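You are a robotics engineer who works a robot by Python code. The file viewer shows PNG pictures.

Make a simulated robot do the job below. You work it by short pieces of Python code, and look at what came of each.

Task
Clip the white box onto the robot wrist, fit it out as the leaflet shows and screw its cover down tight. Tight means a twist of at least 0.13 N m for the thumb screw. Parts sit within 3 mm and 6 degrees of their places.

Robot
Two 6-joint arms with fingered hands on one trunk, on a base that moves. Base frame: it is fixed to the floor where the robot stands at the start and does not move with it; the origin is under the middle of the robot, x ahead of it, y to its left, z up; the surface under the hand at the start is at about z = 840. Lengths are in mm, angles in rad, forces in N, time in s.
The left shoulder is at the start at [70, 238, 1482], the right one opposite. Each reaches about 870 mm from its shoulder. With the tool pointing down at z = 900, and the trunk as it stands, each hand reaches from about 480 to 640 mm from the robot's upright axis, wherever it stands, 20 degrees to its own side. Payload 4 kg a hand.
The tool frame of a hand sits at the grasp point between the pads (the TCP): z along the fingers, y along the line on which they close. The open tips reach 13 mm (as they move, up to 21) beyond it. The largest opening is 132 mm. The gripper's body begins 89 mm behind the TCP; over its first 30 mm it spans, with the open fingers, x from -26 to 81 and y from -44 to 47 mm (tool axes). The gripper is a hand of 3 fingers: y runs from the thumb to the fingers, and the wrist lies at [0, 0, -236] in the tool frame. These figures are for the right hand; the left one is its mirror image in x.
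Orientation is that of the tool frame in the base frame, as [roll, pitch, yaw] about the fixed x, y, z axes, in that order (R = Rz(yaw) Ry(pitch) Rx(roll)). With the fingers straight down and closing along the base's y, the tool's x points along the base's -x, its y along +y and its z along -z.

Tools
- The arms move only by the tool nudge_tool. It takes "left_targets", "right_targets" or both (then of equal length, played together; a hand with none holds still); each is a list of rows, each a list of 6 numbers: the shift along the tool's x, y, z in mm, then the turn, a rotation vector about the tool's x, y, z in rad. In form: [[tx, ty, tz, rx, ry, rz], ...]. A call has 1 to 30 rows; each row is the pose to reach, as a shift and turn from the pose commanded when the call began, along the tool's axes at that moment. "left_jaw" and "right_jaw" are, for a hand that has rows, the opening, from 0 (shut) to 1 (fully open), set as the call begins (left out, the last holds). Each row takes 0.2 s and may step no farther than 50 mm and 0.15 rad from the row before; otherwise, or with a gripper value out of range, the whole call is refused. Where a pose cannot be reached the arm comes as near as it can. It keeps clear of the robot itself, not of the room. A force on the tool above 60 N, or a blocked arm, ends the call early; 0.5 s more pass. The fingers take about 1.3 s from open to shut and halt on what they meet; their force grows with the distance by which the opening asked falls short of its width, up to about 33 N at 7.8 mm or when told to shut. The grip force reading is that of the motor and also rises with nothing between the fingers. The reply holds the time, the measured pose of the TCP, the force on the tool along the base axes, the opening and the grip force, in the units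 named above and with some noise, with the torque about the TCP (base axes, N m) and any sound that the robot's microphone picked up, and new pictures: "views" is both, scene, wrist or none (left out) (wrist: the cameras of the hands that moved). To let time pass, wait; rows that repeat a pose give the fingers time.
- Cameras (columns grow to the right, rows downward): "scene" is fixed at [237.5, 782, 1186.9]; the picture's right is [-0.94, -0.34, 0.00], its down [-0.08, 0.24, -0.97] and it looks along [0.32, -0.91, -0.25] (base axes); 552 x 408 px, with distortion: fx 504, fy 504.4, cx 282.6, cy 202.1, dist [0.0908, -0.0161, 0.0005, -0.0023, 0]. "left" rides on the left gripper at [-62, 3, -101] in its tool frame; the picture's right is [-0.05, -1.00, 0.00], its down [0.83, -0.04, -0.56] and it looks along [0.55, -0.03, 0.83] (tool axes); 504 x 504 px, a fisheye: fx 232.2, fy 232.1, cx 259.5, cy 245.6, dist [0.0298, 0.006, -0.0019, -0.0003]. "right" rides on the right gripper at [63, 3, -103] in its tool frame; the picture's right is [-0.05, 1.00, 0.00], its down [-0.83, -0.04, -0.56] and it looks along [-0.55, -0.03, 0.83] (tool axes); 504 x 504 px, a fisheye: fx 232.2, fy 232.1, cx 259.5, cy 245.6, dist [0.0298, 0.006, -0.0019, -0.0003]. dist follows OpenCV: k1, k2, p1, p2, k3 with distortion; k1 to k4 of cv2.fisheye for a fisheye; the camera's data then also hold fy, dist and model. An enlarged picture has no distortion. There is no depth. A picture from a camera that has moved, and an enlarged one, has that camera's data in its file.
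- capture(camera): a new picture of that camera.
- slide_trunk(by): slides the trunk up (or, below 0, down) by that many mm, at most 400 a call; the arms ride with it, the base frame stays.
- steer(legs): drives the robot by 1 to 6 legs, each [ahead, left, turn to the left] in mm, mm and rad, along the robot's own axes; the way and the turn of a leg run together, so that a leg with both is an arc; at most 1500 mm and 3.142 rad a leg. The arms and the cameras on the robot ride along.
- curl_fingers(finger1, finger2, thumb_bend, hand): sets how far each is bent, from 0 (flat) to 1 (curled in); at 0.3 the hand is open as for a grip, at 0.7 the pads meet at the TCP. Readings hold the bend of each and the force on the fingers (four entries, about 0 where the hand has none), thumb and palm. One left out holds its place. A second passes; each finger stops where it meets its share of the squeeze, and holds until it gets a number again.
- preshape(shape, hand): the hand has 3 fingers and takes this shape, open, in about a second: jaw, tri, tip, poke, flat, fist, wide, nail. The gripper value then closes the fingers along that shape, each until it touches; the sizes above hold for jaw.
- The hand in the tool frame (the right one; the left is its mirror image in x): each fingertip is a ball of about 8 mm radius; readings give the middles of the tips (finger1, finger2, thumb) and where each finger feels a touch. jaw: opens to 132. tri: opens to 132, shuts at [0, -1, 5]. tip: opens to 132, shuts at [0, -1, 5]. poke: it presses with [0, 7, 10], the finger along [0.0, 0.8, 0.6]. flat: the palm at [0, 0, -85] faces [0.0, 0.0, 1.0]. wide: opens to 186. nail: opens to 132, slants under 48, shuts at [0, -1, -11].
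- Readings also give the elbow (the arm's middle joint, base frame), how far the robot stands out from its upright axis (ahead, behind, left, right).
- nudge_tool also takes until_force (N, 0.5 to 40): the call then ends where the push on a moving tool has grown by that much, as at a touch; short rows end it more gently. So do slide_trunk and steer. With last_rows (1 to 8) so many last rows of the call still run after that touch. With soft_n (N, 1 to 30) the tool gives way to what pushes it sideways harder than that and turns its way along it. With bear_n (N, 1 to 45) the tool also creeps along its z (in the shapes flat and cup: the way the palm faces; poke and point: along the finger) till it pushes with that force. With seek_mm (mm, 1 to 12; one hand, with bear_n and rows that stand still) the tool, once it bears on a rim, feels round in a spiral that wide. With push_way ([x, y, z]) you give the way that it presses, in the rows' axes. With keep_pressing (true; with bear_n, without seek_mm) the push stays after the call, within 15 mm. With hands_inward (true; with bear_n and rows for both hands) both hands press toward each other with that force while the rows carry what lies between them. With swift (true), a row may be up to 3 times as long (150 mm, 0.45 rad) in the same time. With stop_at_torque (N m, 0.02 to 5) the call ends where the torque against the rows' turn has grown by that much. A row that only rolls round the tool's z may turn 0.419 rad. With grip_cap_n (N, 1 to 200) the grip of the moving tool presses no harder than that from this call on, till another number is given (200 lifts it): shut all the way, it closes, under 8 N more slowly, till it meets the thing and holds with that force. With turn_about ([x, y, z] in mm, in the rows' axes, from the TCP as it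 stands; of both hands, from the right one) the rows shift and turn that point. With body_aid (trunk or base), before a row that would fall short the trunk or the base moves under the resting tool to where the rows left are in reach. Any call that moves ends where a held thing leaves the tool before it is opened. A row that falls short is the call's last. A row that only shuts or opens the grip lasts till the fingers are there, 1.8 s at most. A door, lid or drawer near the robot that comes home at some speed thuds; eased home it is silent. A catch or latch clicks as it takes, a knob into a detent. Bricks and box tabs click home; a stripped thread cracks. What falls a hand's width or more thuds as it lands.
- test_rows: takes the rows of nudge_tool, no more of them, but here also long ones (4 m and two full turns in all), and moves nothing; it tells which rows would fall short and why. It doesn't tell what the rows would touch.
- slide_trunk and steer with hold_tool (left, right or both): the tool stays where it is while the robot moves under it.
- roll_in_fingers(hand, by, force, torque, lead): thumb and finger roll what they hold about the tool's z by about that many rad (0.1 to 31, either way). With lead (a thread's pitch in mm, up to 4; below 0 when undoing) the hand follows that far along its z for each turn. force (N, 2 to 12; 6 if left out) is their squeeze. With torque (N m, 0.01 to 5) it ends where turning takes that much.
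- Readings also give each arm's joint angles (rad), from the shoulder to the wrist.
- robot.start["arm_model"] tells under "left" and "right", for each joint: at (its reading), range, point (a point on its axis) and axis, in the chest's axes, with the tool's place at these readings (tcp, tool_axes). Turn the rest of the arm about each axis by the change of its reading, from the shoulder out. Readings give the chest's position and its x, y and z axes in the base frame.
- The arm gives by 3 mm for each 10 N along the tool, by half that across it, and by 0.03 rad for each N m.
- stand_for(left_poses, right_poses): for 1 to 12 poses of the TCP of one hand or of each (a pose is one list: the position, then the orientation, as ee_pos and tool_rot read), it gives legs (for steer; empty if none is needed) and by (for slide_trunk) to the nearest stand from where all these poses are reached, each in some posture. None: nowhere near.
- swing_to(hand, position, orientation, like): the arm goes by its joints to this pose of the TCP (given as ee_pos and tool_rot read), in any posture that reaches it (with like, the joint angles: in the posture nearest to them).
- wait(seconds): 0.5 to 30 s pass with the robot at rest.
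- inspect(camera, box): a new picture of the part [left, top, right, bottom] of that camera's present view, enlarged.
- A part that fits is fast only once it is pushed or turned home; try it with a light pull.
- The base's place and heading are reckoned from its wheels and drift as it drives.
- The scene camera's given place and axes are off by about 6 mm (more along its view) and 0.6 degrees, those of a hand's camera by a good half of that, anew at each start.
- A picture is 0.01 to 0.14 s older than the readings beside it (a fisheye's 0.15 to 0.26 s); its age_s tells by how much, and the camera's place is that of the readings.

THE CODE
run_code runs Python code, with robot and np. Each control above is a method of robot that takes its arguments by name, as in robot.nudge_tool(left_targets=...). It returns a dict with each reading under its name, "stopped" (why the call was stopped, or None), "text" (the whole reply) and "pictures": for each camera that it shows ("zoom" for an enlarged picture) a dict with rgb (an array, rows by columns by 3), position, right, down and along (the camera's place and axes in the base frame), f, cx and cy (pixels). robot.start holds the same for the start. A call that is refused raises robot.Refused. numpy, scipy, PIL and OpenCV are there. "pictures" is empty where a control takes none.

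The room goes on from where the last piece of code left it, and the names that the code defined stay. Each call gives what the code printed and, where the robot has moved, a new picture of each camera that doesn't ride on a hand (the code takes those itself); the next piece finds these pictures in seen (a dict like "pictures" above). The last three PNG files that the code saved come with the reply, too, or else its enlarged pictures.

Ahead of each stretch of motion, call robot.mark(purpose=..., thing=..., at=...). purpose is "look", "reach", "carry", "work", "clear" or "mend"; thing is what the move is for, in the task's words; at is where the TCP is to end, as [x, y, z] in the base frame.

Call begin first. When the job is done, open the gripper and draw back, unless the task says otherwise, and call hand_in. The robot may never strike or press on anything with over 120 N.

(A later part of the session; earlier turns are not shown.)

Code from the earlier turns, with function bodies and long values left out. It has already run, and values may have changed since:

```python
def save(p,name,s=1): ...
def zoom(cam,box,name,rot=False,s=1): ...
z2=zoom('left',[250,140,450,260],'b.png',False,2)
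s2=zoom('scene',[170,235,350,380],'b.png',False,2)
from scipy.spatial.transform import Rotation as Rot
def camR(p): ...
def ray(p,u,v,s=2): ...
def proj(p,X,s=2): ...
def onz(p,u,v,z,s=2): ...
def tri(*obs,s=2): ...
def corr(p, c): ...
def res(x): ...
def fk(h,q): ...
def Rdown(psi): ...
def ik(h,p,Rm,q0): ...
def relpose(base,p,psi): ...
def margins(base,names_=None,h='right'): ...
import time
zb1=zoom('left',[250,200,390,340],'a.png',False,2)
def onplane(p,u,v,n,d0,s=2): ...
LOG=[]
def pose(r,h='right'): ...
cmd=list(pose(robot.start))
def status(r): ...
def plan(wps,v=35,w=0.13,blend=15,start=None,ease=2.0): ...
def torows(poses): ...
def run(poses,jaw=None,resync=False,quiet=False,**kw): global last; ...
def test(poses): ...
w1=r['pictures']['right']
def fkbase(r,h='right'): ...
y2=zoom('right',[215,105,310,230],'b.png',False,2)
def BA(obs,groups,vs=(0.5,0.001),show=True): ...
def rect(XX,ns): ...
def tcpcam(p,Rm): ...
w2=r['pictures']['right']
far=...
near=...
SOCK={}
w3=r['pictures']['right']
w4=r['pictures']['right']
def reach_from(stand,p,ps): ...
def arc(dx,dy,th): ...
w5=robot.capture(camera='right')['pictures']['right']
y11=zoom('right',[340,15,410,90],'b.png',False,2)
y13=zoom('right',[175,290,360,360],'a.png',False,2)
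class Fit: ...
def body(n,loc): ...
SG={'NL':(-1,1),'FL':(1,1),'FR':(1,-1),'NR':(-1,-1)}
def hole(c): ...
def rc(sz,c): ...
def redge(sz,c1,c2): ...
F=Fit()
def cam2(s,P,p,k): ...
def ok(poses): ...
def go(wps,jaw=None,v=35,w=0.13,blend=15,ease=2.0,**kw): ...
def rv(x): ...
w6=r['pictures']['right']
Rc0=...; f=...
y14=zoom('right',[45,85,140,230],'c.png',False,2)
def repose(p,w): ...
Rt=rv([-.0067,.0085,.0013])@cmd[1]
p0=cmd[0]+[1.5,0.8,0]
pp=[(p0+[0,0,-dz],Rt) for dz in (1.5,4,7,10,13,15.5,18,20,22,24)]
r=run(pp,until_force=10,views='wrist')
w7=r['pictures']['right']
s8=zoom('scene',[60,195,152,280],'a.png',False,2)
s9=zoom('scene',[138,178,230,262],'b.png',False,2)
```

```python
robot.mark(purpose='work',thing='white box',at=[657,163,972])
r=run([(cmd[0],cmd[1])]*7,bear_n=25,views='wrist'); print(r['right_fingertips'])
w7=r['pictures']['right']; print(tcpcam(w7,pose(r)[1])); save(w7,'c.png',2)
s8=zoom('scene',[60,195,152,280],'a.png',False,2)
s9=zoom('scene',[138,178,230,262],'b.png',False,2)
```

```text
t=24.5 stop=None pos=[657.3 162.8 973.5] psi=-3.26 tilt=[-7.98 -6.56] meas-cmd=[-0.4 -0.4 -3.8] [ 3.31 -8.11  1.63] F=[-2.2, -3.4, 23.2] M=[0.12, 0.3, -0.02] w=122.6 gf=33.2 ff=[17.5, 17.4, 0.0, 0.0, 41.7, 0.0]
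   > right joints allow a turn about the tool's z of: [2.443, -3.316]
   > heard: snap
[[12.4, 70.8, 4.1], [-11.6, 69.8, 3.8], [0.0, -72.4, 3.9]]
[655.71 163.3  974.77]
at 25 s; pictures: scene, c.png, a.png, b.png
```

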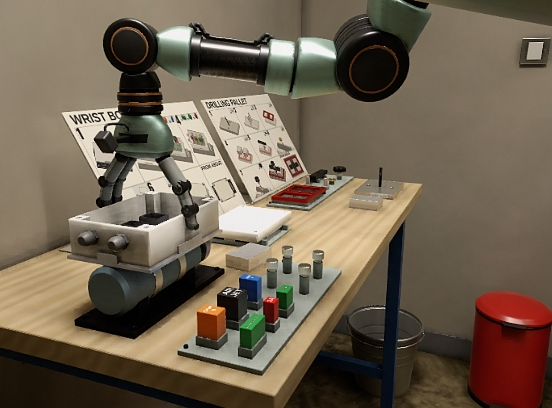

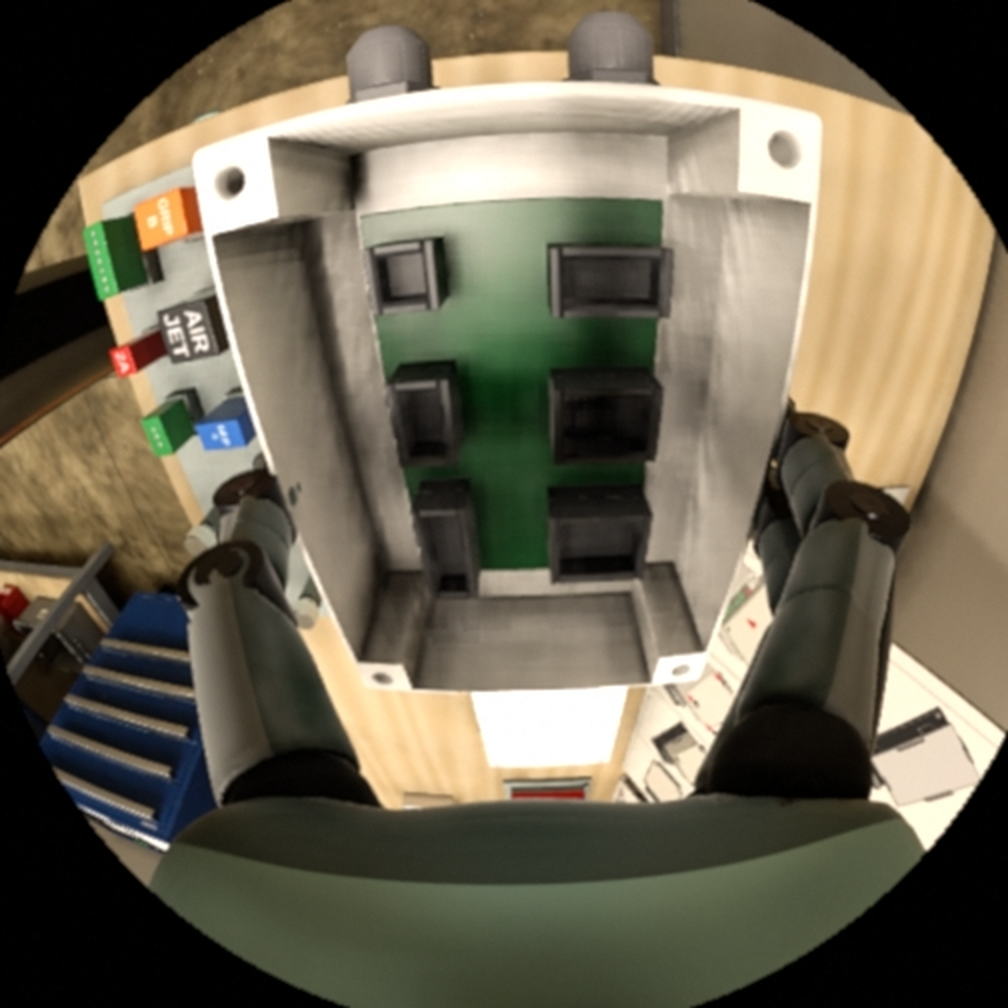

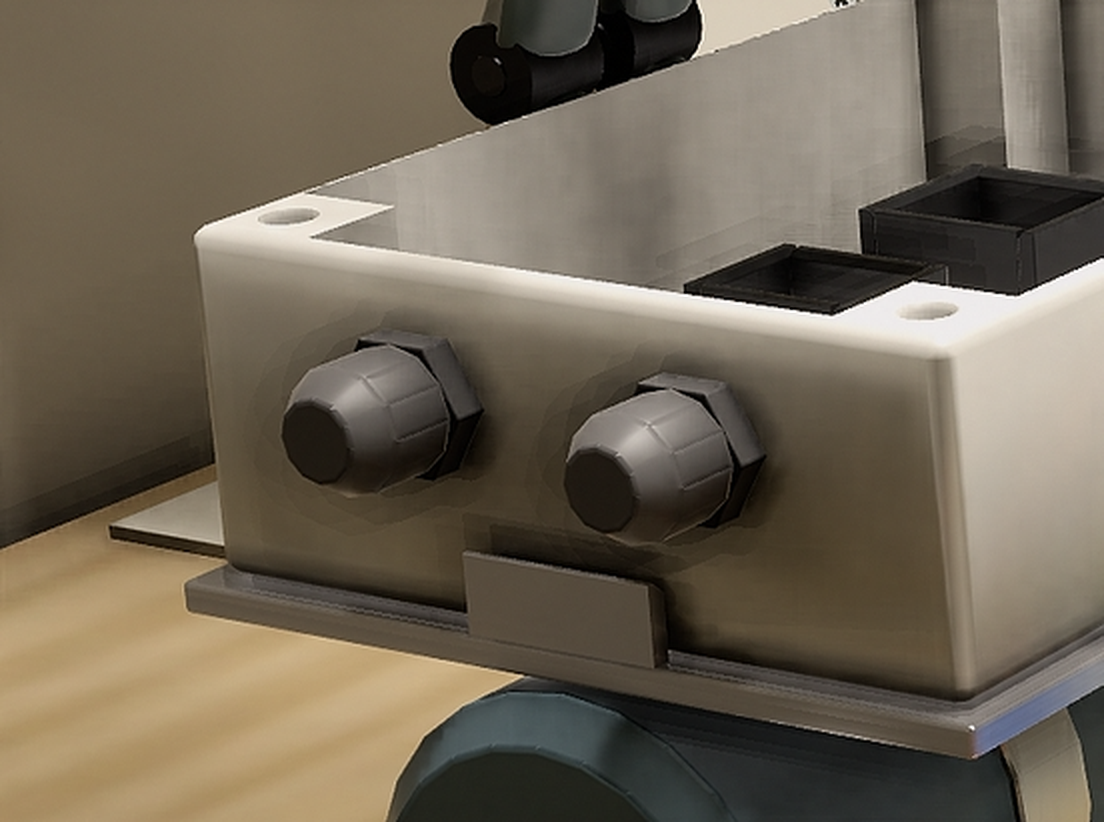

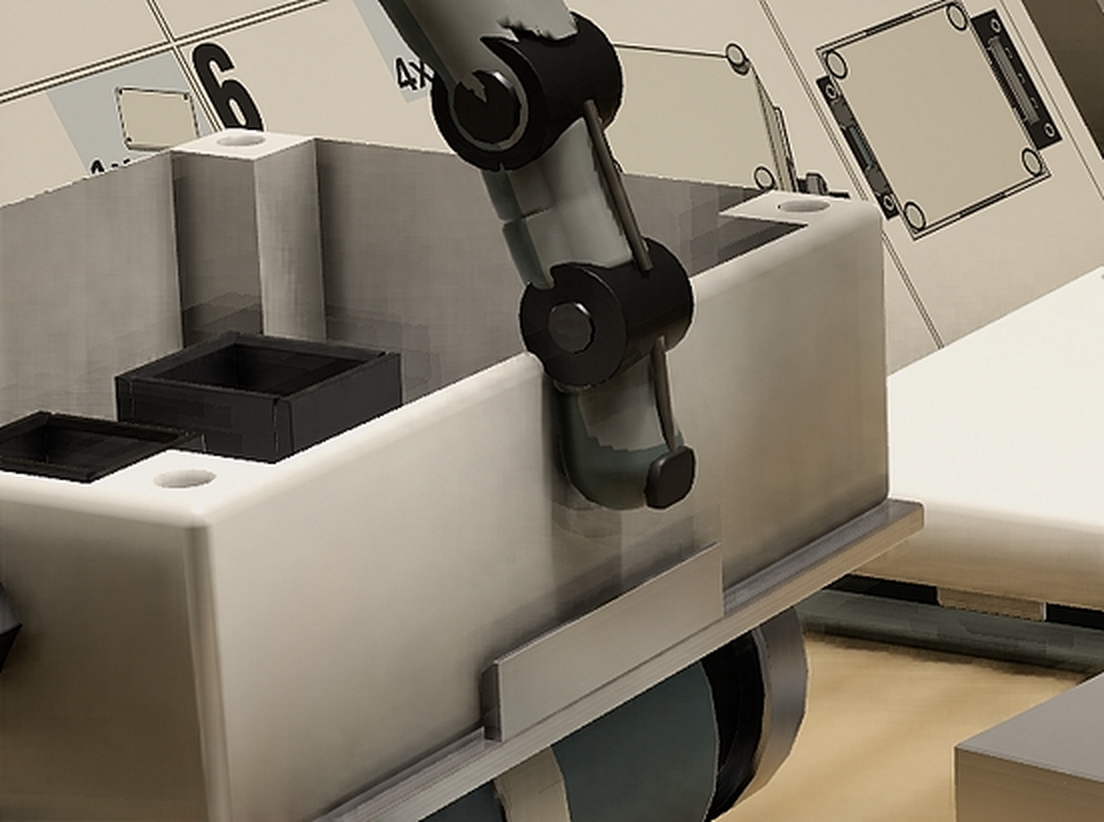

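```python
p0=cmd[0].copy()
r=run([(p0+[0,0,dz],cmd[1]) for dz in (4,8,10.5,10.5)],views='wrist',resync=True)
w8=r['pictures']['right']; print(tcpcam(w8,pose(r)[1]))
y15=zoom('right',[35,85,140,235],'a.png',False,2)
y16=zoom('right',[175,110,345,310],'b.png',False,2)
s9b=zoom('scene',[138,178,230,262],'c.png',False,2)
```

```text
t=25.4 stop=None pos=[657.4 161.3 974.6] psi=-3.26 tilt=[-9.97 -6.44] meas-cmd=[ 0.1 -1.5 -9.4] [ 3.42 -6.11  1.61] F=[0.0, 1.0, 2.8] M=[0.06, 0.04, 0.0] w=122.9 gf=33.3 ff=[19.2, 19.1, 0.0, 0.1, 39.3, 0.1]
   > right joints allow a turn about the tool's z of: [2.443, -3.316]
[657.7  163.91 975.58]
at 25 s; pictures: scene, a.png, b.png, c.png
```

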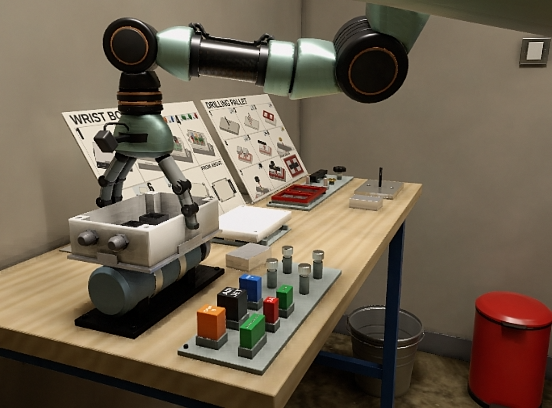

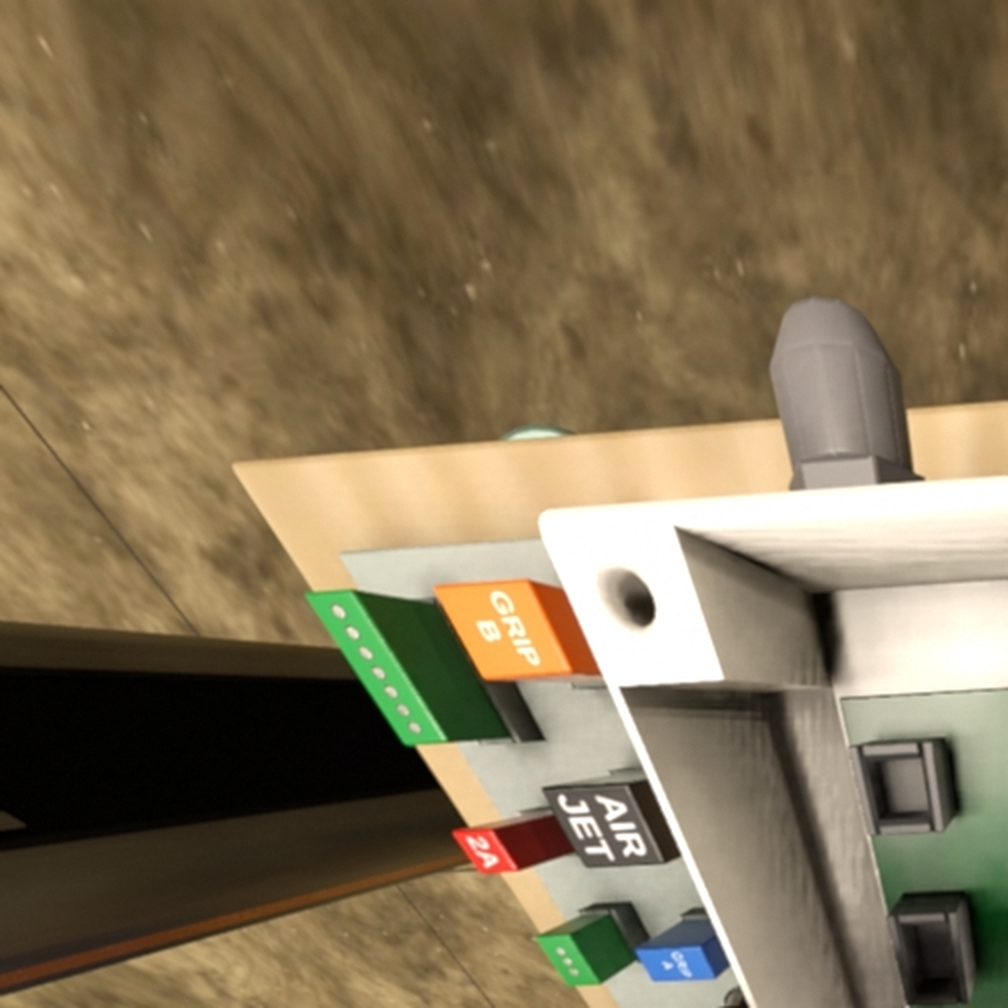

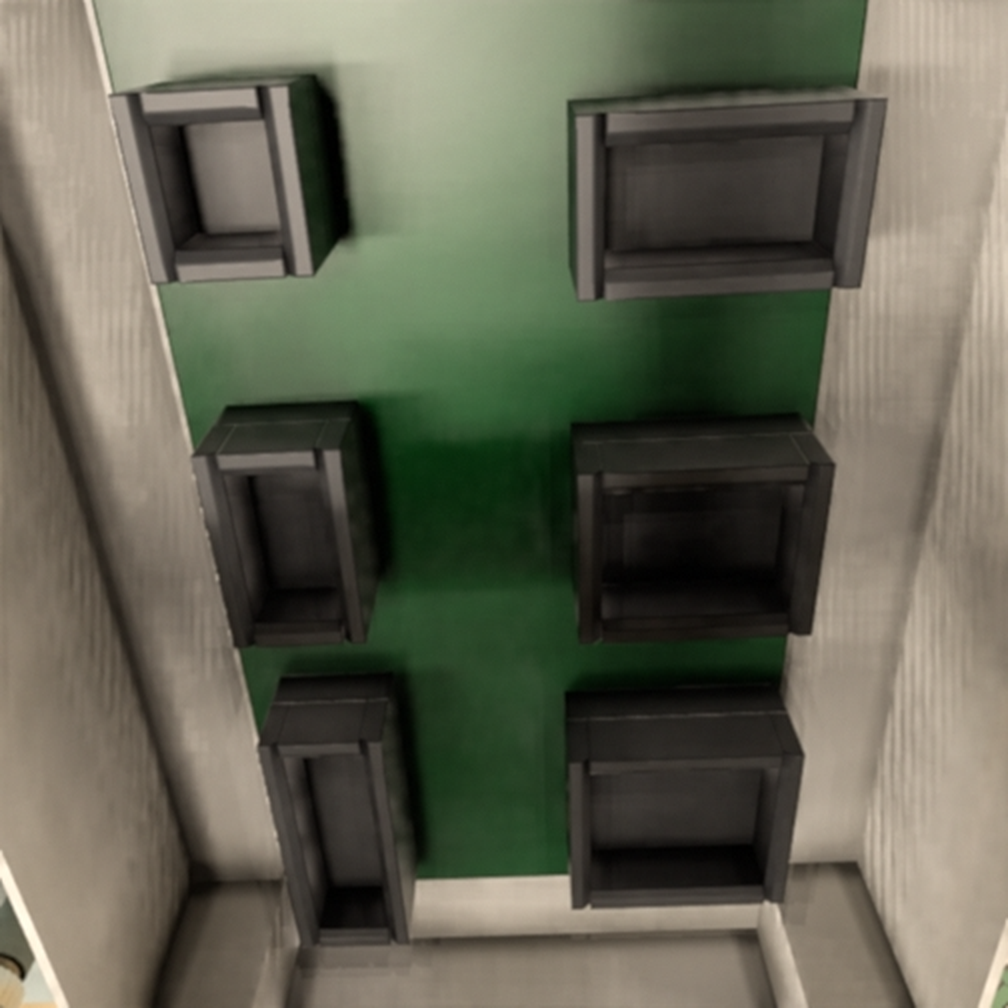

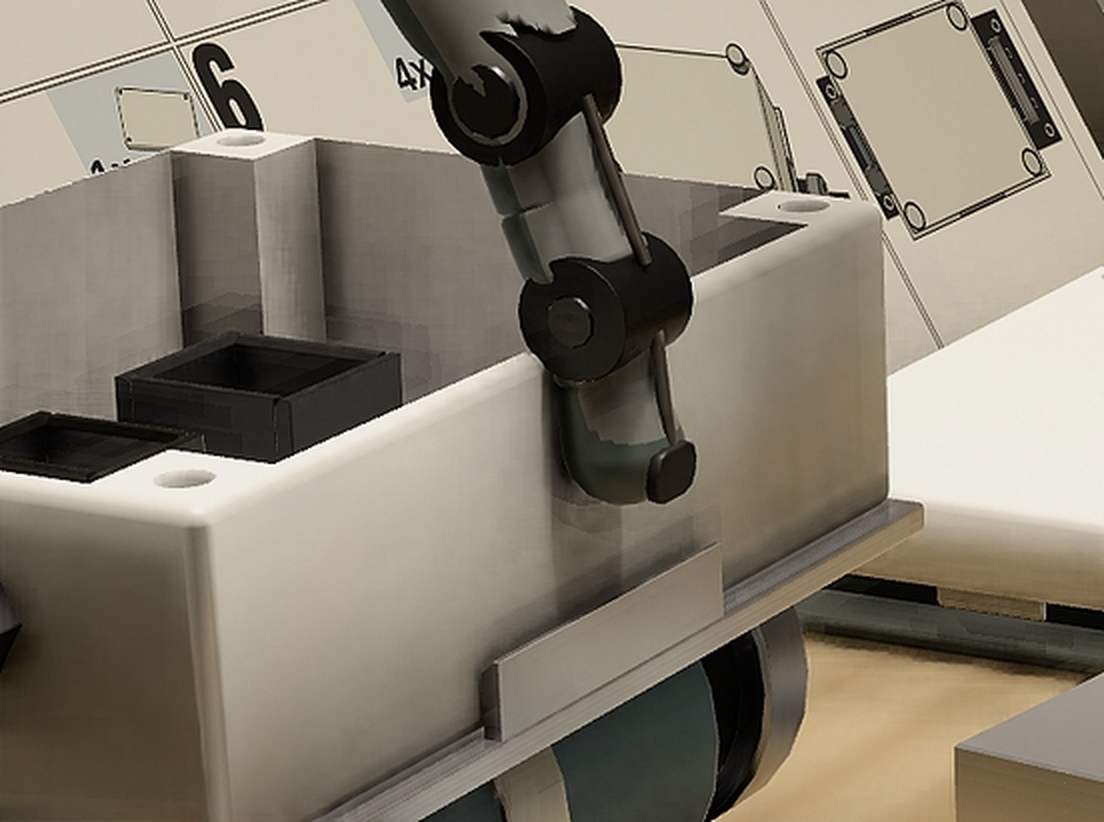

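```python
y17=zoom('right',[350,40,420,110],'a.png',False,2)
y18=zoom('right',[175,290,360,360],'b.png',False,2)
y19=zoom('right',[50,150,135,235],'c.png',False,2)
```

```text
at 25 s; pictures: a.png, b.png, c.png
```

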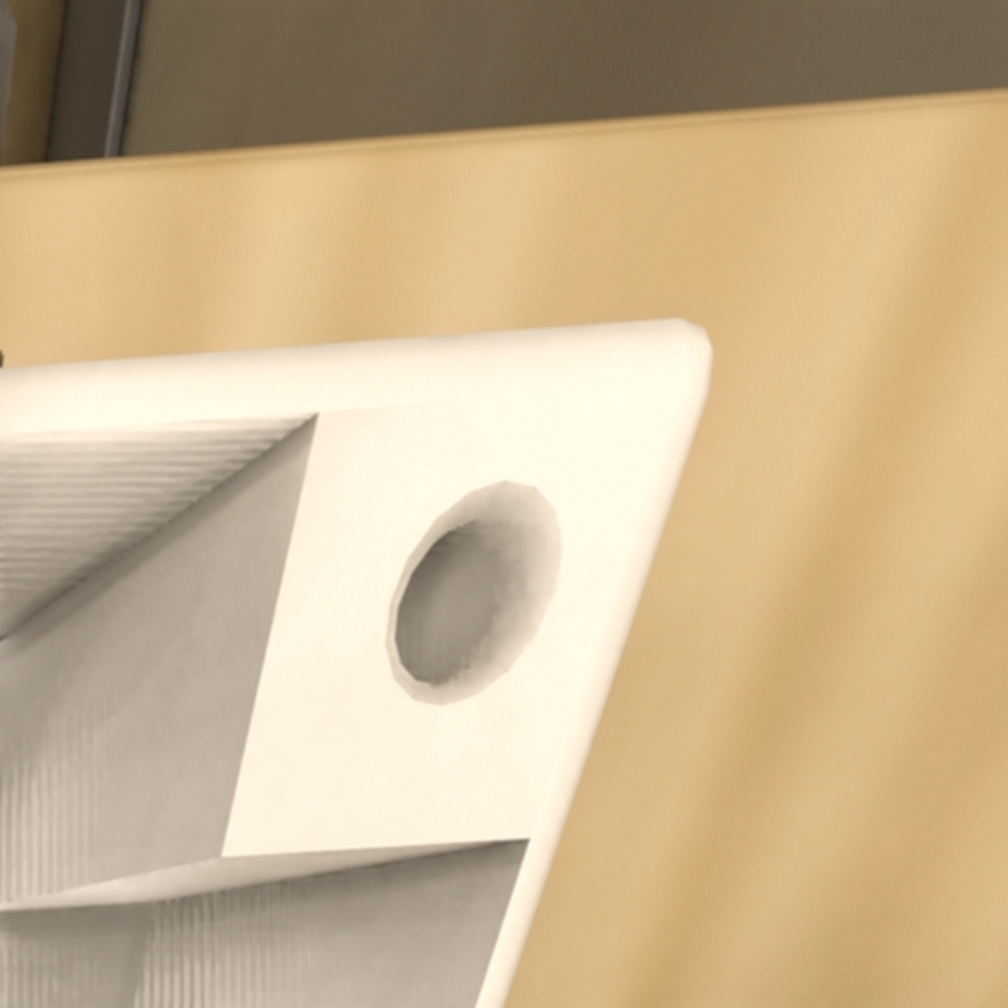

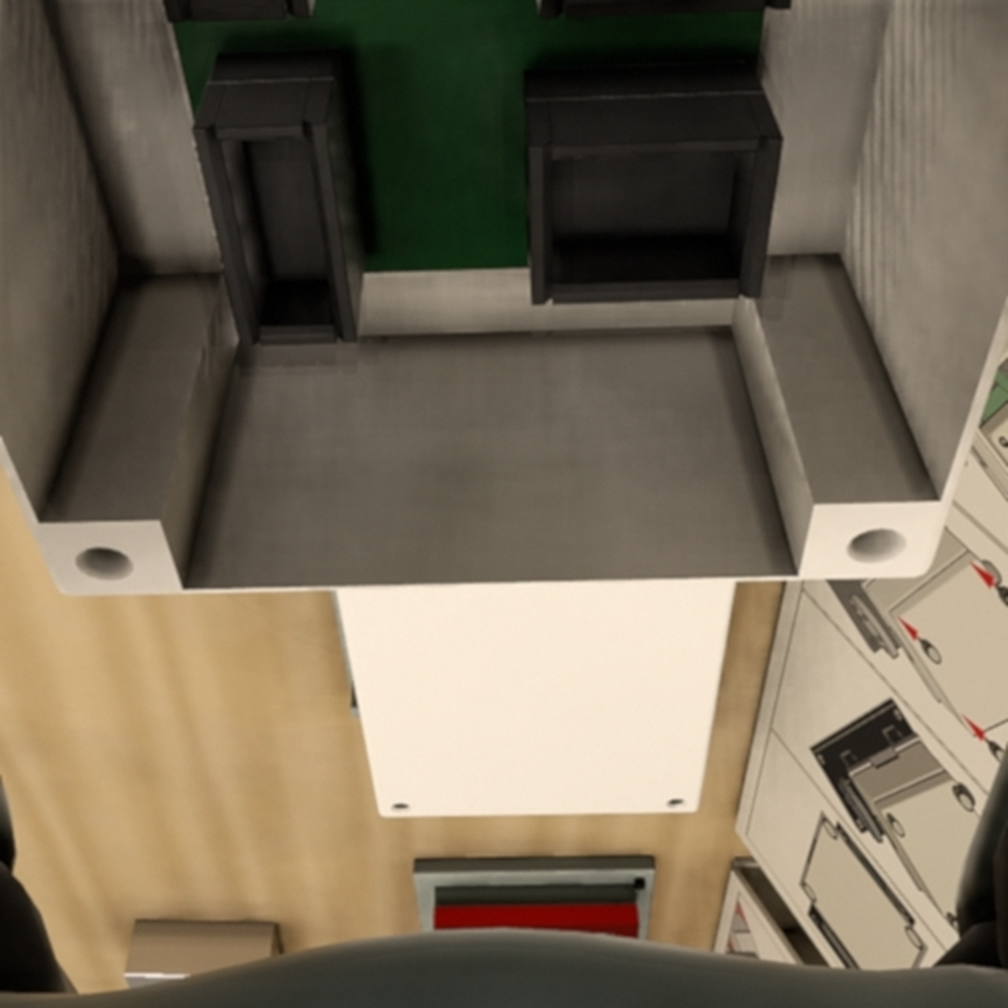

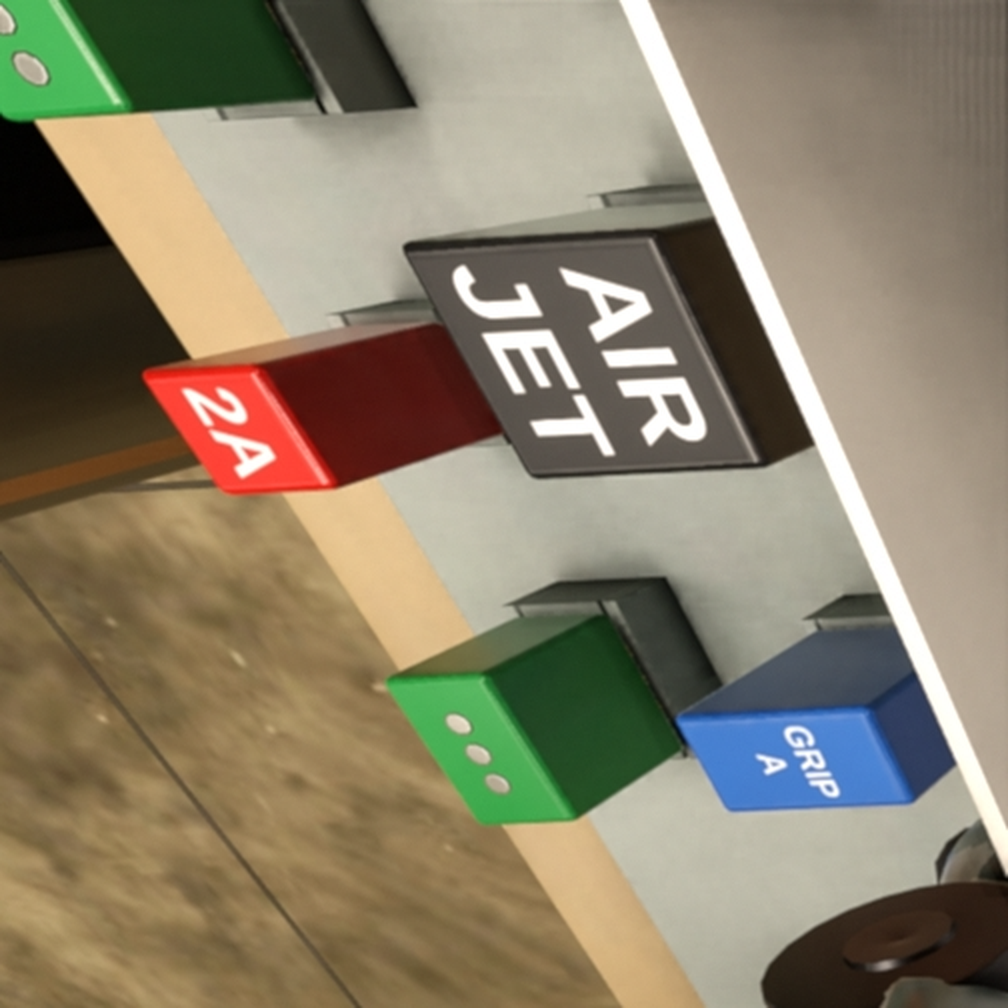

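```python
F.add('boxP',[656,162,979,-.059])
for c,p,u,v in [('NL',y15,627,598),('FL',y17,474,594),('NR',y18,104,564),('FR',y18,876,545)]: F.ob('hP'+c,body('boxP',hole(c)),'R',p,u,v,2)
for c,p,u,v in [('NL',s8,928,311),('FL',s8,288,216),('FR',s9,240,140),('NR',s9,803,205)]: F.ob('hP'+c,body('boxP',hole(c)),'S',p,u,v,2)
F.ob('cNR',body('cover',hole('NR')),'R',y18,401,806,1.5); F.ob('cFR',body('cover',hole('FR')),'R',y18,676,802,1.5)
CO=['NL','FL','FR','NR']
def sc(n,c): return lambda P:[P[n][0]+P[n][3]/2*SG[c][0],P[n][1]+P[n][4]/2*SG[c][1],P[n][2]]
s16={'red':[(109,94),(290,85),(314,275),(153,284)],'blue':[(578,114),(887,98),(860,287),(578,300)],'g3':[(194,457),(340,449),(367,642),(236,647)],'orange':[(577,474),(835,463),(811,633),(580,642)],'g7':[(260,745),(381,739),(412,942),(300,946)],'black':[(569,763),(803,753),(783,903),(571,908)]}
for n in far:
    F.add('S'+n,list(SOCK[n])+[25,25])
    for i,c in enumerate(CO):
        if not(n=='blue' and i==0): F.ob('S'+n+c,body('box0',sc('S'+n,c)),'R1',y2,*far[n][i],2)
        F.ob('S'+n+c,body('box0',sc('S'+n,c)),'R1',near[n][0],*near[n][1][i],2)
        F.ob('S'+n+c,body('boxP',sc('S'+n,c)),'R',y16,*s16[n][i],2)
for c,u,v in [('FL',115,378),('NL',275,400),('NR',400,354),('FR',240,333)]: F.ob('Sblack'+c,body('boxP',sc('Sblack',c)),'S',s9,u,v,2.5)
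pts={'orange':[('L',z2,[(95,551),(104,476),(166,478),(153,556)]),('S',s2,[(303,460),(191,432),(241,394),(353,415)]),('R',y15,[(436,585),(527,580),(570,677),(485,681)])],
'black':[('L',z2,[(232,570),(251,488),(324,494),(302,576)]),('S',s2,[(425,363),(305,339),(361,295),(476,315)]),('R',y19,[(402,245),(656,231),(762,466),(532,478)])],
'blue':[('L',z2,[(389,582),(408,509),(453,513),(429,586)]),('S',s2,[(531,262),(431,245),(459,223),(558,238)]),('R',y19,[(676,715),(870,708),(913,804),(727,811)])],
'g7':[('L',zb1,[(121,174),(127,123),(289,136),(277,189)]),('S',s2,[(500,541),(435,526),(520,446),(579,459)]),('R',y14,[(252,279),(330,274),(476,531),(406,536)])],
'red':[('L',zb1,[(388,207),(401,154),(464,159),(448,213)]),('S',s2,[(629,391),(569,380),(597,352),(655,362)]),('R',y19,[(141,373),(262,366),(338,488),(224,493)])],
'g3':[('L',zb1,[(555,218),(572,165),(668,173),(649,226)]),('S',s2,[(701,333),(644,321),(683,284),(739,293)]),('R',y19,[(386,680),(488,674),(577,820),(480,826)])]}
for n,l in pts.items():
    X=np.mean([tri(*[(p,*q[i]) for k,p,q in l])[0] for i in range(4)],0); t=F.p['tray']
    F.add('P'+n,list(rv([0,0,-t[3]])@(X-t[:3]))+[20,20])
    for k,p,q in l:
        for i,c in enumerate(CO): F.ob('P'+n+c,body('tray',sc('P'+n,c)),k,p,*q[i],2.5)
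t0=time.time(); print(F.solve(nfev=8),time.time()-t0); F.report(4)
```

```text
2483.857606436718 14.409787893295288
[('pNR', 'R1', [4.6, 3.2]), ('bNL', 'S', [-4.4, -0.1]), ('pFR', 'S', [-6.8, 1.3]), ('pNR', 'S', [-4.7, 0.9]), ('pNR', 'R', [-2.7, 7.7]), ('hNL', 'S', [5.6, -1.0]), ('hFL', 'S', [4.6, 1.6]), ('pNR', 'S', [-4.3, 0.5]), ('hPNL', 'R', [11.3, 5.5]), ('hPFL', 'R', [-44.3, 15.6]), ('hPNR', 'R', [3.0, -15.7]), ('hPFR', 'R', [-6.5, -12.0]), ('hPNL', 'S', [0.8, 17.1]), ('hPFL', 'S', [0.3, 16.1]), ('hPFR', 'S', [-0.2, 13.3]), ('hPNR', 'S', [0.6, 14.8]), ('cFR', 'R', [1.6, 4.6]), ('SredNL', 'R1', [-9.9, -3.8]), ('SredNL', 'R1', [-2.8, -7.5]), ('SredNL', 'R', [4.4, -3.8]), ('SredFL', 'R1', [13.3, -6.4]), ('SredFL', 'R1', [20.9, -11.8]), ('SredFL', 'R', [20.0, -6.3]), ('SredFR', 'R1', [13.7, 4.7]), ('SredFR', 'R1', [24.4, -0.4]), ('SredFR', 'R', [21.8, -1.6]), ('SredNR', 'R1', [-6.4, 5.4]), ('SblueNL', 'R1', [5.1, -7.2]), ('SblueFL', 'R1', [-1.8, -4.2]), ('SblueFL', 'R1', [4.0, -6.2]), ('SblueFL', 'R', [-7.0, -3.0]), ('SblueFR', 'R1', [-1.6, -4.0]), ('SblueFR', 'R', [-5.6, -2.2]), ('SblueNR', 'R1', [4.9, -0.1]), ('Sg3NL', 'R1', [-0.5, 7.9]), ('Sg3NL', 'R1', [2.0, 6.9]), ('Sg3NL', 'R', [4.7, 1.2]), ('Sg3FL', 'R1', [-0.9, 8.3]), ('Sg3FL', 'R1', [-0.0, 8.0]), ('Sg3FR', 'R1', [-1.6, -6.6]), ('Sg3FR', 'R1', [-3.3, -8.4]), ('Sg3FR', 'R', [-2.0, -13.7]), ('Sg3NR', 'R1', [-1.9, -4.7]), ('Sg3NR', 'R1', [1.0, -9.0]), ('Sg3NR', 'R', [1.9, -13.9]), ('SorangeNL', 'R1', [1.7, -10.2]), ('SorangeNL', 'R1', [2.5, -5.6]), ('SorangeNL', 'R', [-1.0, -8.7]), ('SorangeFL', 'R1', [-0.0, -9.8]), ('SorangeFL', 'R1', [2.6, -6.5]), ('SorangeFL', 'R', [-4.2, -8.9]), ('SorangeFR', 'R1', [2.3, 9.0]), ('SorangeFR', 'R', [-4.6, 2.2]), ('SorangeNR', 'R1', [0.6, 7.2]), ('Sg7NL', 'R', [3.2, -7.1]), ('Sg7FL',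 'R1', [-5.7, 3.3]), ('Sg7FL', 'R', [-2.3, -5.1]), ('Sg7FR', 'R1', [-2.6, -4.1]), ('Sg7FR', 'R1', [-2.0, -4.4]), ('Sg7FR', 'R', [-5.1, -13.1]), ('Sg7NR', 'R', [6.4, -14.3]), ('SblackNL', 'R1', [21.3, 6.4]), ('SblackNL', 'R1', [22.1, 14.6]), ('SblackNL', 'R', [21.0, 5.2]), ('SblackFL', 'R1', [-21.3, 11.1]), ('SblackFL', 'R1', [-22.6, 15.0]), ('SblackFL', 'R', [-26.5, 9.0]), ('SblackFR', 'R1', [-20.1, -10.0]), ('SblackFR', 'R1', [-18.3, -2.0]), ('SblackFR', 'R', [-22.8, -11.5]), ('SblackNR', 'R1', [18.1, -12.6]), ('SblackNR', 'R1', [20.5, -2.7]), ('SblackNR', 'R', [19.2, -11.7]), ('SblackFL', 'S', [19.9, -2.4]), ('SblackNL', 'S', [-0.8, -4.9]), ('SblackNR', 'S', [-29.3, -0.3]), ('SblackFR', 'S', [-5.9, 2.4]), ('PorangeNL', 'L', [-0.1, -18.6]), ('PorangeFR', 'L', [-5.9, 4.6]), ('PorangeNR', 'L', [-3.7, -17.6]), ('PorangeNL', 'S', [-40.7, -33.9]), ('PorangeFL', 'S', [-11.0, -23.2]), ('PorangeFR', 'S', [-12.4, -22.7]), ('PorangeNR', 'S', [-43.9, -27.3]), ('PorangeNL', 'R', [-0.2, -13.6]), ('PorangeFL', 'R', [-19.6, -13.8]), ('PorangeFR', 'R', [-17.9, -18.0]), ('PorangeNR', 'R', [0.9, -17.7]), ('PblackNL', 'L', [6.5, -19.2]), ('PblackFL', 'L', [1.5, 7.7]), ('PblackFR', 'L', [-15.4, 8.1]), ('PblackNR', 'L', [-9.4, -19.3]), ('PblackNL', 'S', [-46.1, -46.1]), ('PblackFL', 'S', [-3.5, -36.9]), ('PblackFR', 'S', [-17.0, -25.4]), ('PblackNR', 'S', [-56.2, -31.3]), ('PblackNL', 'R', [9.1, -5.1]), ('PblackFL', 'R', [-70.8, -0.7]), ('PblackFR', 'R', [-84.9, -48.3]), ('PblackNR', 'R', [-17.8, -52.1]), ('PblueNL', 'L', [-10.2, -16.1]), ('PblueFL', 'L', [-10.1, 2.8]), ('PblueFR', 'L', [-0.8, 4.9]), ('PblueNR', 'L', [2.2, -14.4]), ('PblueNL', 'S', [-51.2, -30.1]), ('PblueFL', 'S', [-24.8, -26.1]), ('PblueFR', 'S', [-16.0, -32.0]), ('PblueNR', 'S', [-42.9, -34.7]), ('PblueNL', 'R', [-24.2,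 -37.4]), ('PblueFL', 'R', [-69.8, -36.8]), ('PblueFR', 'R', [-47.4, 0.4]), ('Pg7NL', 'L', [23.3, 1.7]), ('Pg7FL', 'L', [29.5, -21.9]), ('Pg7FR', 'L', [-28.1, -24.1]), ('Pg7NR', 'L', [-31.5, -3.1]), ('Pg7NL', 'S', [-5.8, -49.7]), ('Pg7FL', 'S', [-24.7, -52.6]), ('Pg7FR', 'S', [-56.8, -21.8]), ('Pg7NR', 'S', [-34.2, -18.2]), ('Pg7NL', 'R', [-13.5, 26.3]), ('Pg7FL', 'R', [17.9, 24.0]), ('Pg7FR', 'R', [-30.1, -60.5]), ('Pg7NR', 'R', [-61.0, -59.3]), ('PredNL', 'L', [-17.4, -1.2]), ('PredFL', 'L', [-10.7, -22.6]), ('PredFR', 'L', [9.1, -19.1]), ('PredNL', 'S', [-29.4, -26.2]), ('PredFL', 'S', [-49.0, -30.5]), ('PredFR', 'S', [-40.3, -36.1]), ('PredNR', 'S', [-20.4, -31.6]), ('PredNL', 'R', [-74.6, -48.8]), ('PredFL', 'R', [-37.1, -50.3]), ('PredFR', 'R', [-5.8, -4.3]), ('PredNR', 'R', [-41.0, -2.0]), ('Pg3FL', 'L', [6.3, -19.7]), ('Pg3FR', 'L', [-7.3, -19.2]), ('Pg3NR', 'L', [-16.0, -0.0]), ('Pg3NL', 'S', [-22.1, -32.9]), ('Pg3FL', 'S', [-40.7, -34.5]), ('Pg3FR', 'S', [-46.5, -28.2]), ('Pg3NR', 'S', [-28.5, -24.2]), ('Pg3NL', 'R', [-47.1, -5.0]), ('Pg3FL', 'R', [-12.8, -5.0]), ('Pg3FR', 'R', [-21.0, -22.4]), ('Pg3NR', 'R', [-53.2, -23.2])]
cL [ 1.44  1.82 -9.88  0.88  0.99  0.35] +- [1.33 2.26 3.45 2.79 2.3  2.92]
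cR [-0.97 -1.05  4.08 -1.48  1.29 -0.6 ] +- [0.99 2.04 3.05 1.74 2.18 2.74]
cS [ 3.57  5.72  5.04 -3.64  7.89 -5.3 ] +- [2.59 3.48 3.11 1.07 3.26 1.46]
D [0.4  1.72 0.23 2.69] +- [1.58 1.25 0.7  2.66]
plate [655.91 161.84 928.88 -58.04] +- [1.14 1.14 3.52 3.47]
psz [135.7  185.86] +- [0.32 0.5 ]
tray [473.47 127.94 842.34 -59.66] +- [1.21 1.26 3.53 3.46]
tsz [114.7 328.7] +- [0.39 0.73]
cover [ 646.43 -182.44  870.98  -58.45] +- [1.68 1.26 3.55 3.76]
box0 [ 477.28 -302.31  887.7   -43.48] +- [2.01 1.4  3.57 3.98]
boxH [ 629.91  -54.67 1006.71    4.59   -5.17  -54.85] +- [1.37 1.19 3.53 2.22 2.97 3.85]
sc1 [495.47  76.63 889.24] +- [1.24 1.28 3.53]
sc2 [491.49  11.25 889.25] +- [1.32 1.31 3.54]
sc3 [440.57  79.6  889.23] +- [1.26 1.33 3.54]
sc4 [436.72  15.12 889.21] +- [1.33 1.35 3.54]
g3 [447.07 154.26 881.72] +- [1.21 1.3  3.54]
g7 [453.38 257.15 881.7 ] +- [1.22 1.29 3.54]
v521.5_-200.2_1193.8 [ 0.    0.18  0.05 -1.44  2.07  1.69] +- [0.96 0.88 0.75 2.28 2.04 2.15]
v481.3_-236.5_1104.5 [ 0.57 -0.08  0.76  0.85  1.69 -0.28] +- [0.85 0.75 0.73 2.53 2.53 2.17]
v484.0_-239.2_980.7 [-0.72 -0.09 -0.86  2.02  0.5   1.43] +- [0.86 0.73 0.72 2.26 2.25 2.1 ]
v637.8_11.1_1104.3 [-0.3   0.86  1.   -3.12 -0.67 -5.28] +- [0.75 0.69 0.61 2.24 2.01 1.94]
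fs [-0.  0. -0.] +- [0. 0. 0.]
boxH2 [654.34 160.97 998.01   6.69  -8.55 -59.33] +- [1.11 1.12 3.52 1.91 2.78 3.43]
v661.7_224.9_1095.5 [ 0.11 -0.33 -0.26  0.19 -0.76  0.1 ] +- [0.49 0.5  0.49 1.34 1.41 1.3 ]
boxP [655.99 161.99 979.14 -58.86] +- [1.11 1.1  3.55 3.55]
v665.3_227.3_1078.1 [-0.09 -0.06 -0.15  0.36 -0.54  0.29] +- [0.49 0.5  0.52 1.34 1.39 1.37]
Sred [-28.16  49.4  -31.74  21.12  19.41] +- [1.07 0.45 3.69 1.51 0.63]
Sblue [ 24.87  46.59 -21.97  29.63  17.61] +- [0.32 0.31 1.93 0.45 0.34]
Sg3 [-28.14   7.22 -27.48  17.68  25.18] +- [0.41 0.73 1.8  0.27 0.54]
Sorange [ 24.76   6.15 -22.73  30.17  24.87] +- [0.23 0.56 1.31 0.33 0.48]
Sg7 [-28.22 -44.09 -27.85  17.25  41.  ] +- [0.29 0.83 1.1  0.31 0.54]
Sblack [ 24.75 -40.69 -23.33  26.89  25.83] +- [0.95 0.94 0.98 1.29 0.85]
Porange [ 31.15 137.58  53.69  20.44  20.02] +- [2.   0.9  2.83 2.7  1.04]
Pblack [31.21 85.06 56.89 20.3  20.17] +- [1.77 1.79 3.65 3.83 3.05]
Pblue [31.5  32.87 57.47 20.33 19.9 ] +- [2.26 2.43 3.71 2.61 2.79]
Pg7 [-21.72 130.21  46.99  19.73  24.74] +- [2.47 3.01 3.13 3.71 6.49]
Pred [-21.21  78.03  51.7   19.86  19.76] +- [2.92 1.81 3.66 2.38 2.56]
Pg3 [-21.33  31.63  48.37  19.85  20.19] +- [2.97 2.33 4.05 2.56 1.96]
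at 25 s; pictures: none, as the robot has not moved
```

```python
def solve(s,free=None,nfev=6):
    ns=list(free or s.p); sz=[s.p[n].size for n in ns]; off=np.r_[0,np.cumsum(sz)]
    def un(x):
        P=dict(s.p); P.update({n:x[off[i]:off[i+1]] for i,n in enumerate(ns)}); return P
    x=np.concatenate([s.p[n] for n in ns]); no=2*len(s.obs)
    for it in range(nfev):
        r0=s.res(un(x))
        if it in(0,2):
            J=np.zeros((len(r0),len(x)))
            for j in range(len(x)):
                xx=x.copy(); xx[j]+=1e-5; J[:,j]=(s.res(un(xx))-r0)/1e-5
        for k in range(4):
            if k==0: dx=np.zeros(len(x))
            rr=r0+J@dx; w=np.ones(len(r0))
            if it>0: w[:no]=(1+(rr[:no]/1.5)**2)**-.25
            A=J*w[:,None]; H=A.T@A; dx=-np.linalg.solve(H+1e-9*np.diag(np.diag(H))+1e-12*np.eye(len(x)),A.T@(w*r0))
        x=x+dx
    s.p=un(x); sd=np.sqrt(np.abs(np.diag(np.linalg.pinv(H)))); s.sd={n:sd[off[i]:off[i+1]] for i,n in enumerate(ns)}
    return 0.5*np.sum(s.res(s.p)**2)
Fit.solve=solve
print(F.solve()); F.report(4)
```

```text
139.72808019677305
[('pNR', 'R1', [5.1, 3.1]), ('bNL', 'S', [-4.8, -0.3]), ('pFR', 'S', [-6.9, 1.4]), ('pNR', 'S', [-5.1, 0.7]), ('pNR', 'R', [-3.1, 5.9]), ('hNL', 'S', [5.6, -1.0]), ('hFL', 'S', [4.9, 1.5]), ('pNR', 'S', [-4.7, 0.4]), ('SblackNL', 'S', [14.4, 2.0]), ('SblackFR', 'S', [-10.1, -1.8]), ('PorangeFR', 'L', [0.8, 4.1]), ('PblueFL', 'L', [4.7, 0.5])]
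cL [ 1.53  1.4  -9.82  0.96  1.41  1.32] +- [1.22 2.04 3.   2.52 2.15 2.72]
cR [-1.29 -1.2   4.12 -2.77  2.78  0.65] +- [0.93 1.8  2.64 1.44 1.96 2.56]
cS [ 2.78  5.78  5.06 -3.67  8.78 -4.61] +- [2.41 2.99 2.82 0.83 3.06 1.21]
D [0.58 1.57 0.06 1.68] +- [1.48 1.14 0.63 2.38]
plate [656.31 161.67 928.83 -59.36] +- [1.07 1.05 3.05 3.23]
psz [135.77 185.8 ] +- [0.28 0.39]
tray [473.86 127.91 842.19 -61.14] +- [1.13 1.18 3.06 3.23]
tsz [114.83 328.63] +- [0.37 0.64]
cover [ 646.39 -182.76  870.78  -60.14] +- [1.61 1.15 3.08 3.51]
box0 [ 477.08 -302.45  887.51  -45.13] +- [1.92 1.31 3.09 3.71]
boxH [ 629.91  -54.79 1006.73    4.35   -5.94  -56.01] +- [1.31 1.09 3.06 1.93 2.58 3.44]
sc1 [495.75  76.53 889.02] +- [1.18 1.2  3.06]
sc2 [491.7   11.14 889.03] +- [1.26 1.23 3.07]
sc3 [440.81  79.61 889.01] +- [1.19 1.26 3.06]
sc4 [436.9   15.12 888.98] +- [1.26 1.27 3.07]
g3 [447.42 154.25 881.5 ] +- [1.13 1.23 3.06]
g7 [453.85 257.13 881.51] +- [1.13 1.22 3.06]
v521.5_-200.2_1193.8 [ 0.01  0.17  0.03 -0.65  0.93  0.95] +- [0.96 0.86 0.72 2.05 1.79 1.96]
v481.3_-236.5_1104.5 [ 0.52 -0.07  0.88  1.5   0.91 -0.22] +- [0.76 0.74 0.63 2.4  2.29 2.05]
v484.0_-239.2_980.7 [-0.68 -0.21 -0.74  1.61  0.16  0.19] +- [0.76 0.71 0.62 1.88 2.09 1.9 ]
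v637.8_11.1_1104.3 [-0.04  1.1   1.05 -2.12 -1.61 -4.84] +- [0.71 0.57 0.49 1.82 1.78 1.49]
fs [-0.  0. -0.] +- [0. 0. 0.]
boxH2 [654.46 161.08 998.11   6.43  -9.27 -59.68] +- [1.05 1.04 3.04 1.79 2.61 3.27]
v661.7_224.9_1095.5 [ 0.32 -0.34 -0.4   0.5  -0.66 -0.2 ] +- [0.47 0.44 0.42 1.29 1.28 1.16]
boxP [656.19 162.01 981.54 -61.22] +- [1.04 1.03 3.04 3.11]
v665.3_227.3_1078.1 [-0.31 -0.06  0.03 -0.84  0.82  1.23] +- [0.46 0.43 0.41 1.14 1.21 1.14]
Sred [-27.82  49.83 -26.11  17.87  17.78] +- [0.3  0.17 1.24 0.21 0.2 ]
Sblue [ 25.18  45.79 -26.47  30.88  17.86] +- [0.23 0.21 1.27 0.32 0.2 ]
Sg3 [-27.85   7.65 -26.41  17.74  26.94] +- [0.21 0.35 0.8  0.18 0.22]
Sorange [ 25.14   4.6  -26.69  31.03  23.85] +- [0.16 0.35 0.76 0.23 0.2 ]
Sg7 [-27.98 -43.79 -27.06  18.04  41.95] +- [0.19 0.52 0.64 0.21 0.3 ]
Sblack [ 25.07 -42.28 -26.36  33.71  29.9 ] +- [0.14 0.28 0.29 0.19 0.23]
Porange [ 26.09 134.74  46.98  27.95  21.82] +- [0.32 0.39 0.37 0.44 0.41]
Pblack [25.92 79.94 46.9  31.01 27.12] +- [0.29 0.37 0.36 0.29 0.25]
Pblue [26.09 25.05 46.97 28.28 15.46] +- [0.29 0.4  0.38 0.32 0.33]
Pg7 [-28.1  127.63  38.69  14.56  39.23] +- [0.29 0.34 0.3  0.34 0.29]
Pred [-27.93  72.98  42.87  15.54  15.25] +- [0.29 0.35 0.34 0.28 0.24]
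Pg3 [-28.01  24.82  38.77  15.36  24.28] +- [0.29 0.37 0.36 0.31 0.31]
at 25 s; pictures: none, as the robot has not moved
```

```python
p0=cmd[0].copy()
r=run([(p0+[0,0,dz],cmd[1]) for dz in (4,6,6)],resync=True)
if r['right_wrist_force'][2]<-5:
    robot.mark(purpose='clear',thing='white box',at=[645,165,1025])
    p0=cmd[0].copy()+[0,0,4]; cmd[0]=p0.copy()
    Rt=Rdown(-0.061)
    pp=[(p0,cmd[1])]*2+plan([(p0+[0,0,25],None),(np.array([640,170,1022.]),Rt)],v=20,blend=8)
    ok(pp); r=run(pp,jaw=0.82,views='wrist'); w9=r['pictures']['right']; print(tcpcam(w9,pose(r)[1]))
    robot.mark(purpose='reach',thing='black relay',at=[505,206,884])
    r=robot.preshape(shape='tip',hand='right'); status(r); print(r['right_fingertips'],r['right_bend'])
    w9=robot.capture(camera='right')['pictures']['right']; save(w9,'a.png',2)
    s10=zoom('scene',[60,130,230,285],'b.png',False,2)
```

```text
t=26.1 stop=None pos=[657.4 161.3 975.1] psi=-3.26 tilt=[-11.97  -6.33] meas-cmd=[ 0.   0.  -5.5] [ 3.54 -4.11  1.59] F=[0.7, 2.3, -9.3] M=[0.04, -0.08, 0.03] w=122.9 gf=33.5 ff=[19.6, 19.4, 0.0, 0.1, 39.3, 0.0]
   > right joints allow a turn about the tool's z of: [2.443, -3.316]
t=30.1 stop=None pos=[ 641.   171.8 1020.7] psi=-3.43 tilt=[2.71 1.84] meas-cmd=[ 1.   1.8 -1.3] [ 1.84 -2.71  1.2 ] F=[0.1, 0.1, -0.1] M=[-0.04, -0.02, -0.02] w=154.1 gf=0.0 ff=[0.1, 0.0, 0.2, 0.0, 0.1, 0.0]
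   > right joints allow a turn about the tool's z of: [2.443, -3.491]
[ 639.82  171.78 1021.47]
t=30.9 stop=None pos=[ 641.   172.  1020.6] psi=-3.37 tilt=[1.82 3.9 ] meas-cmd=[ 1.   2.  -1.4] [ 3.9  -1.83  2.2 ] F=[-0.2, 0.2, 0.3] M=[0.0, 0.0, 0.03] w=132.1 gf=0.2 ff=[0.1, 0.0, 0.0, 0.2, 0.2, 0.0]
[[12.0, 74.1, 5.0], [-11.8, 73.8, 4.7], [0.1, -75.3, 3.8]] [0.3, 0.3, 0.24]
at 31 s; pictures: scene, a.png, b.png
```

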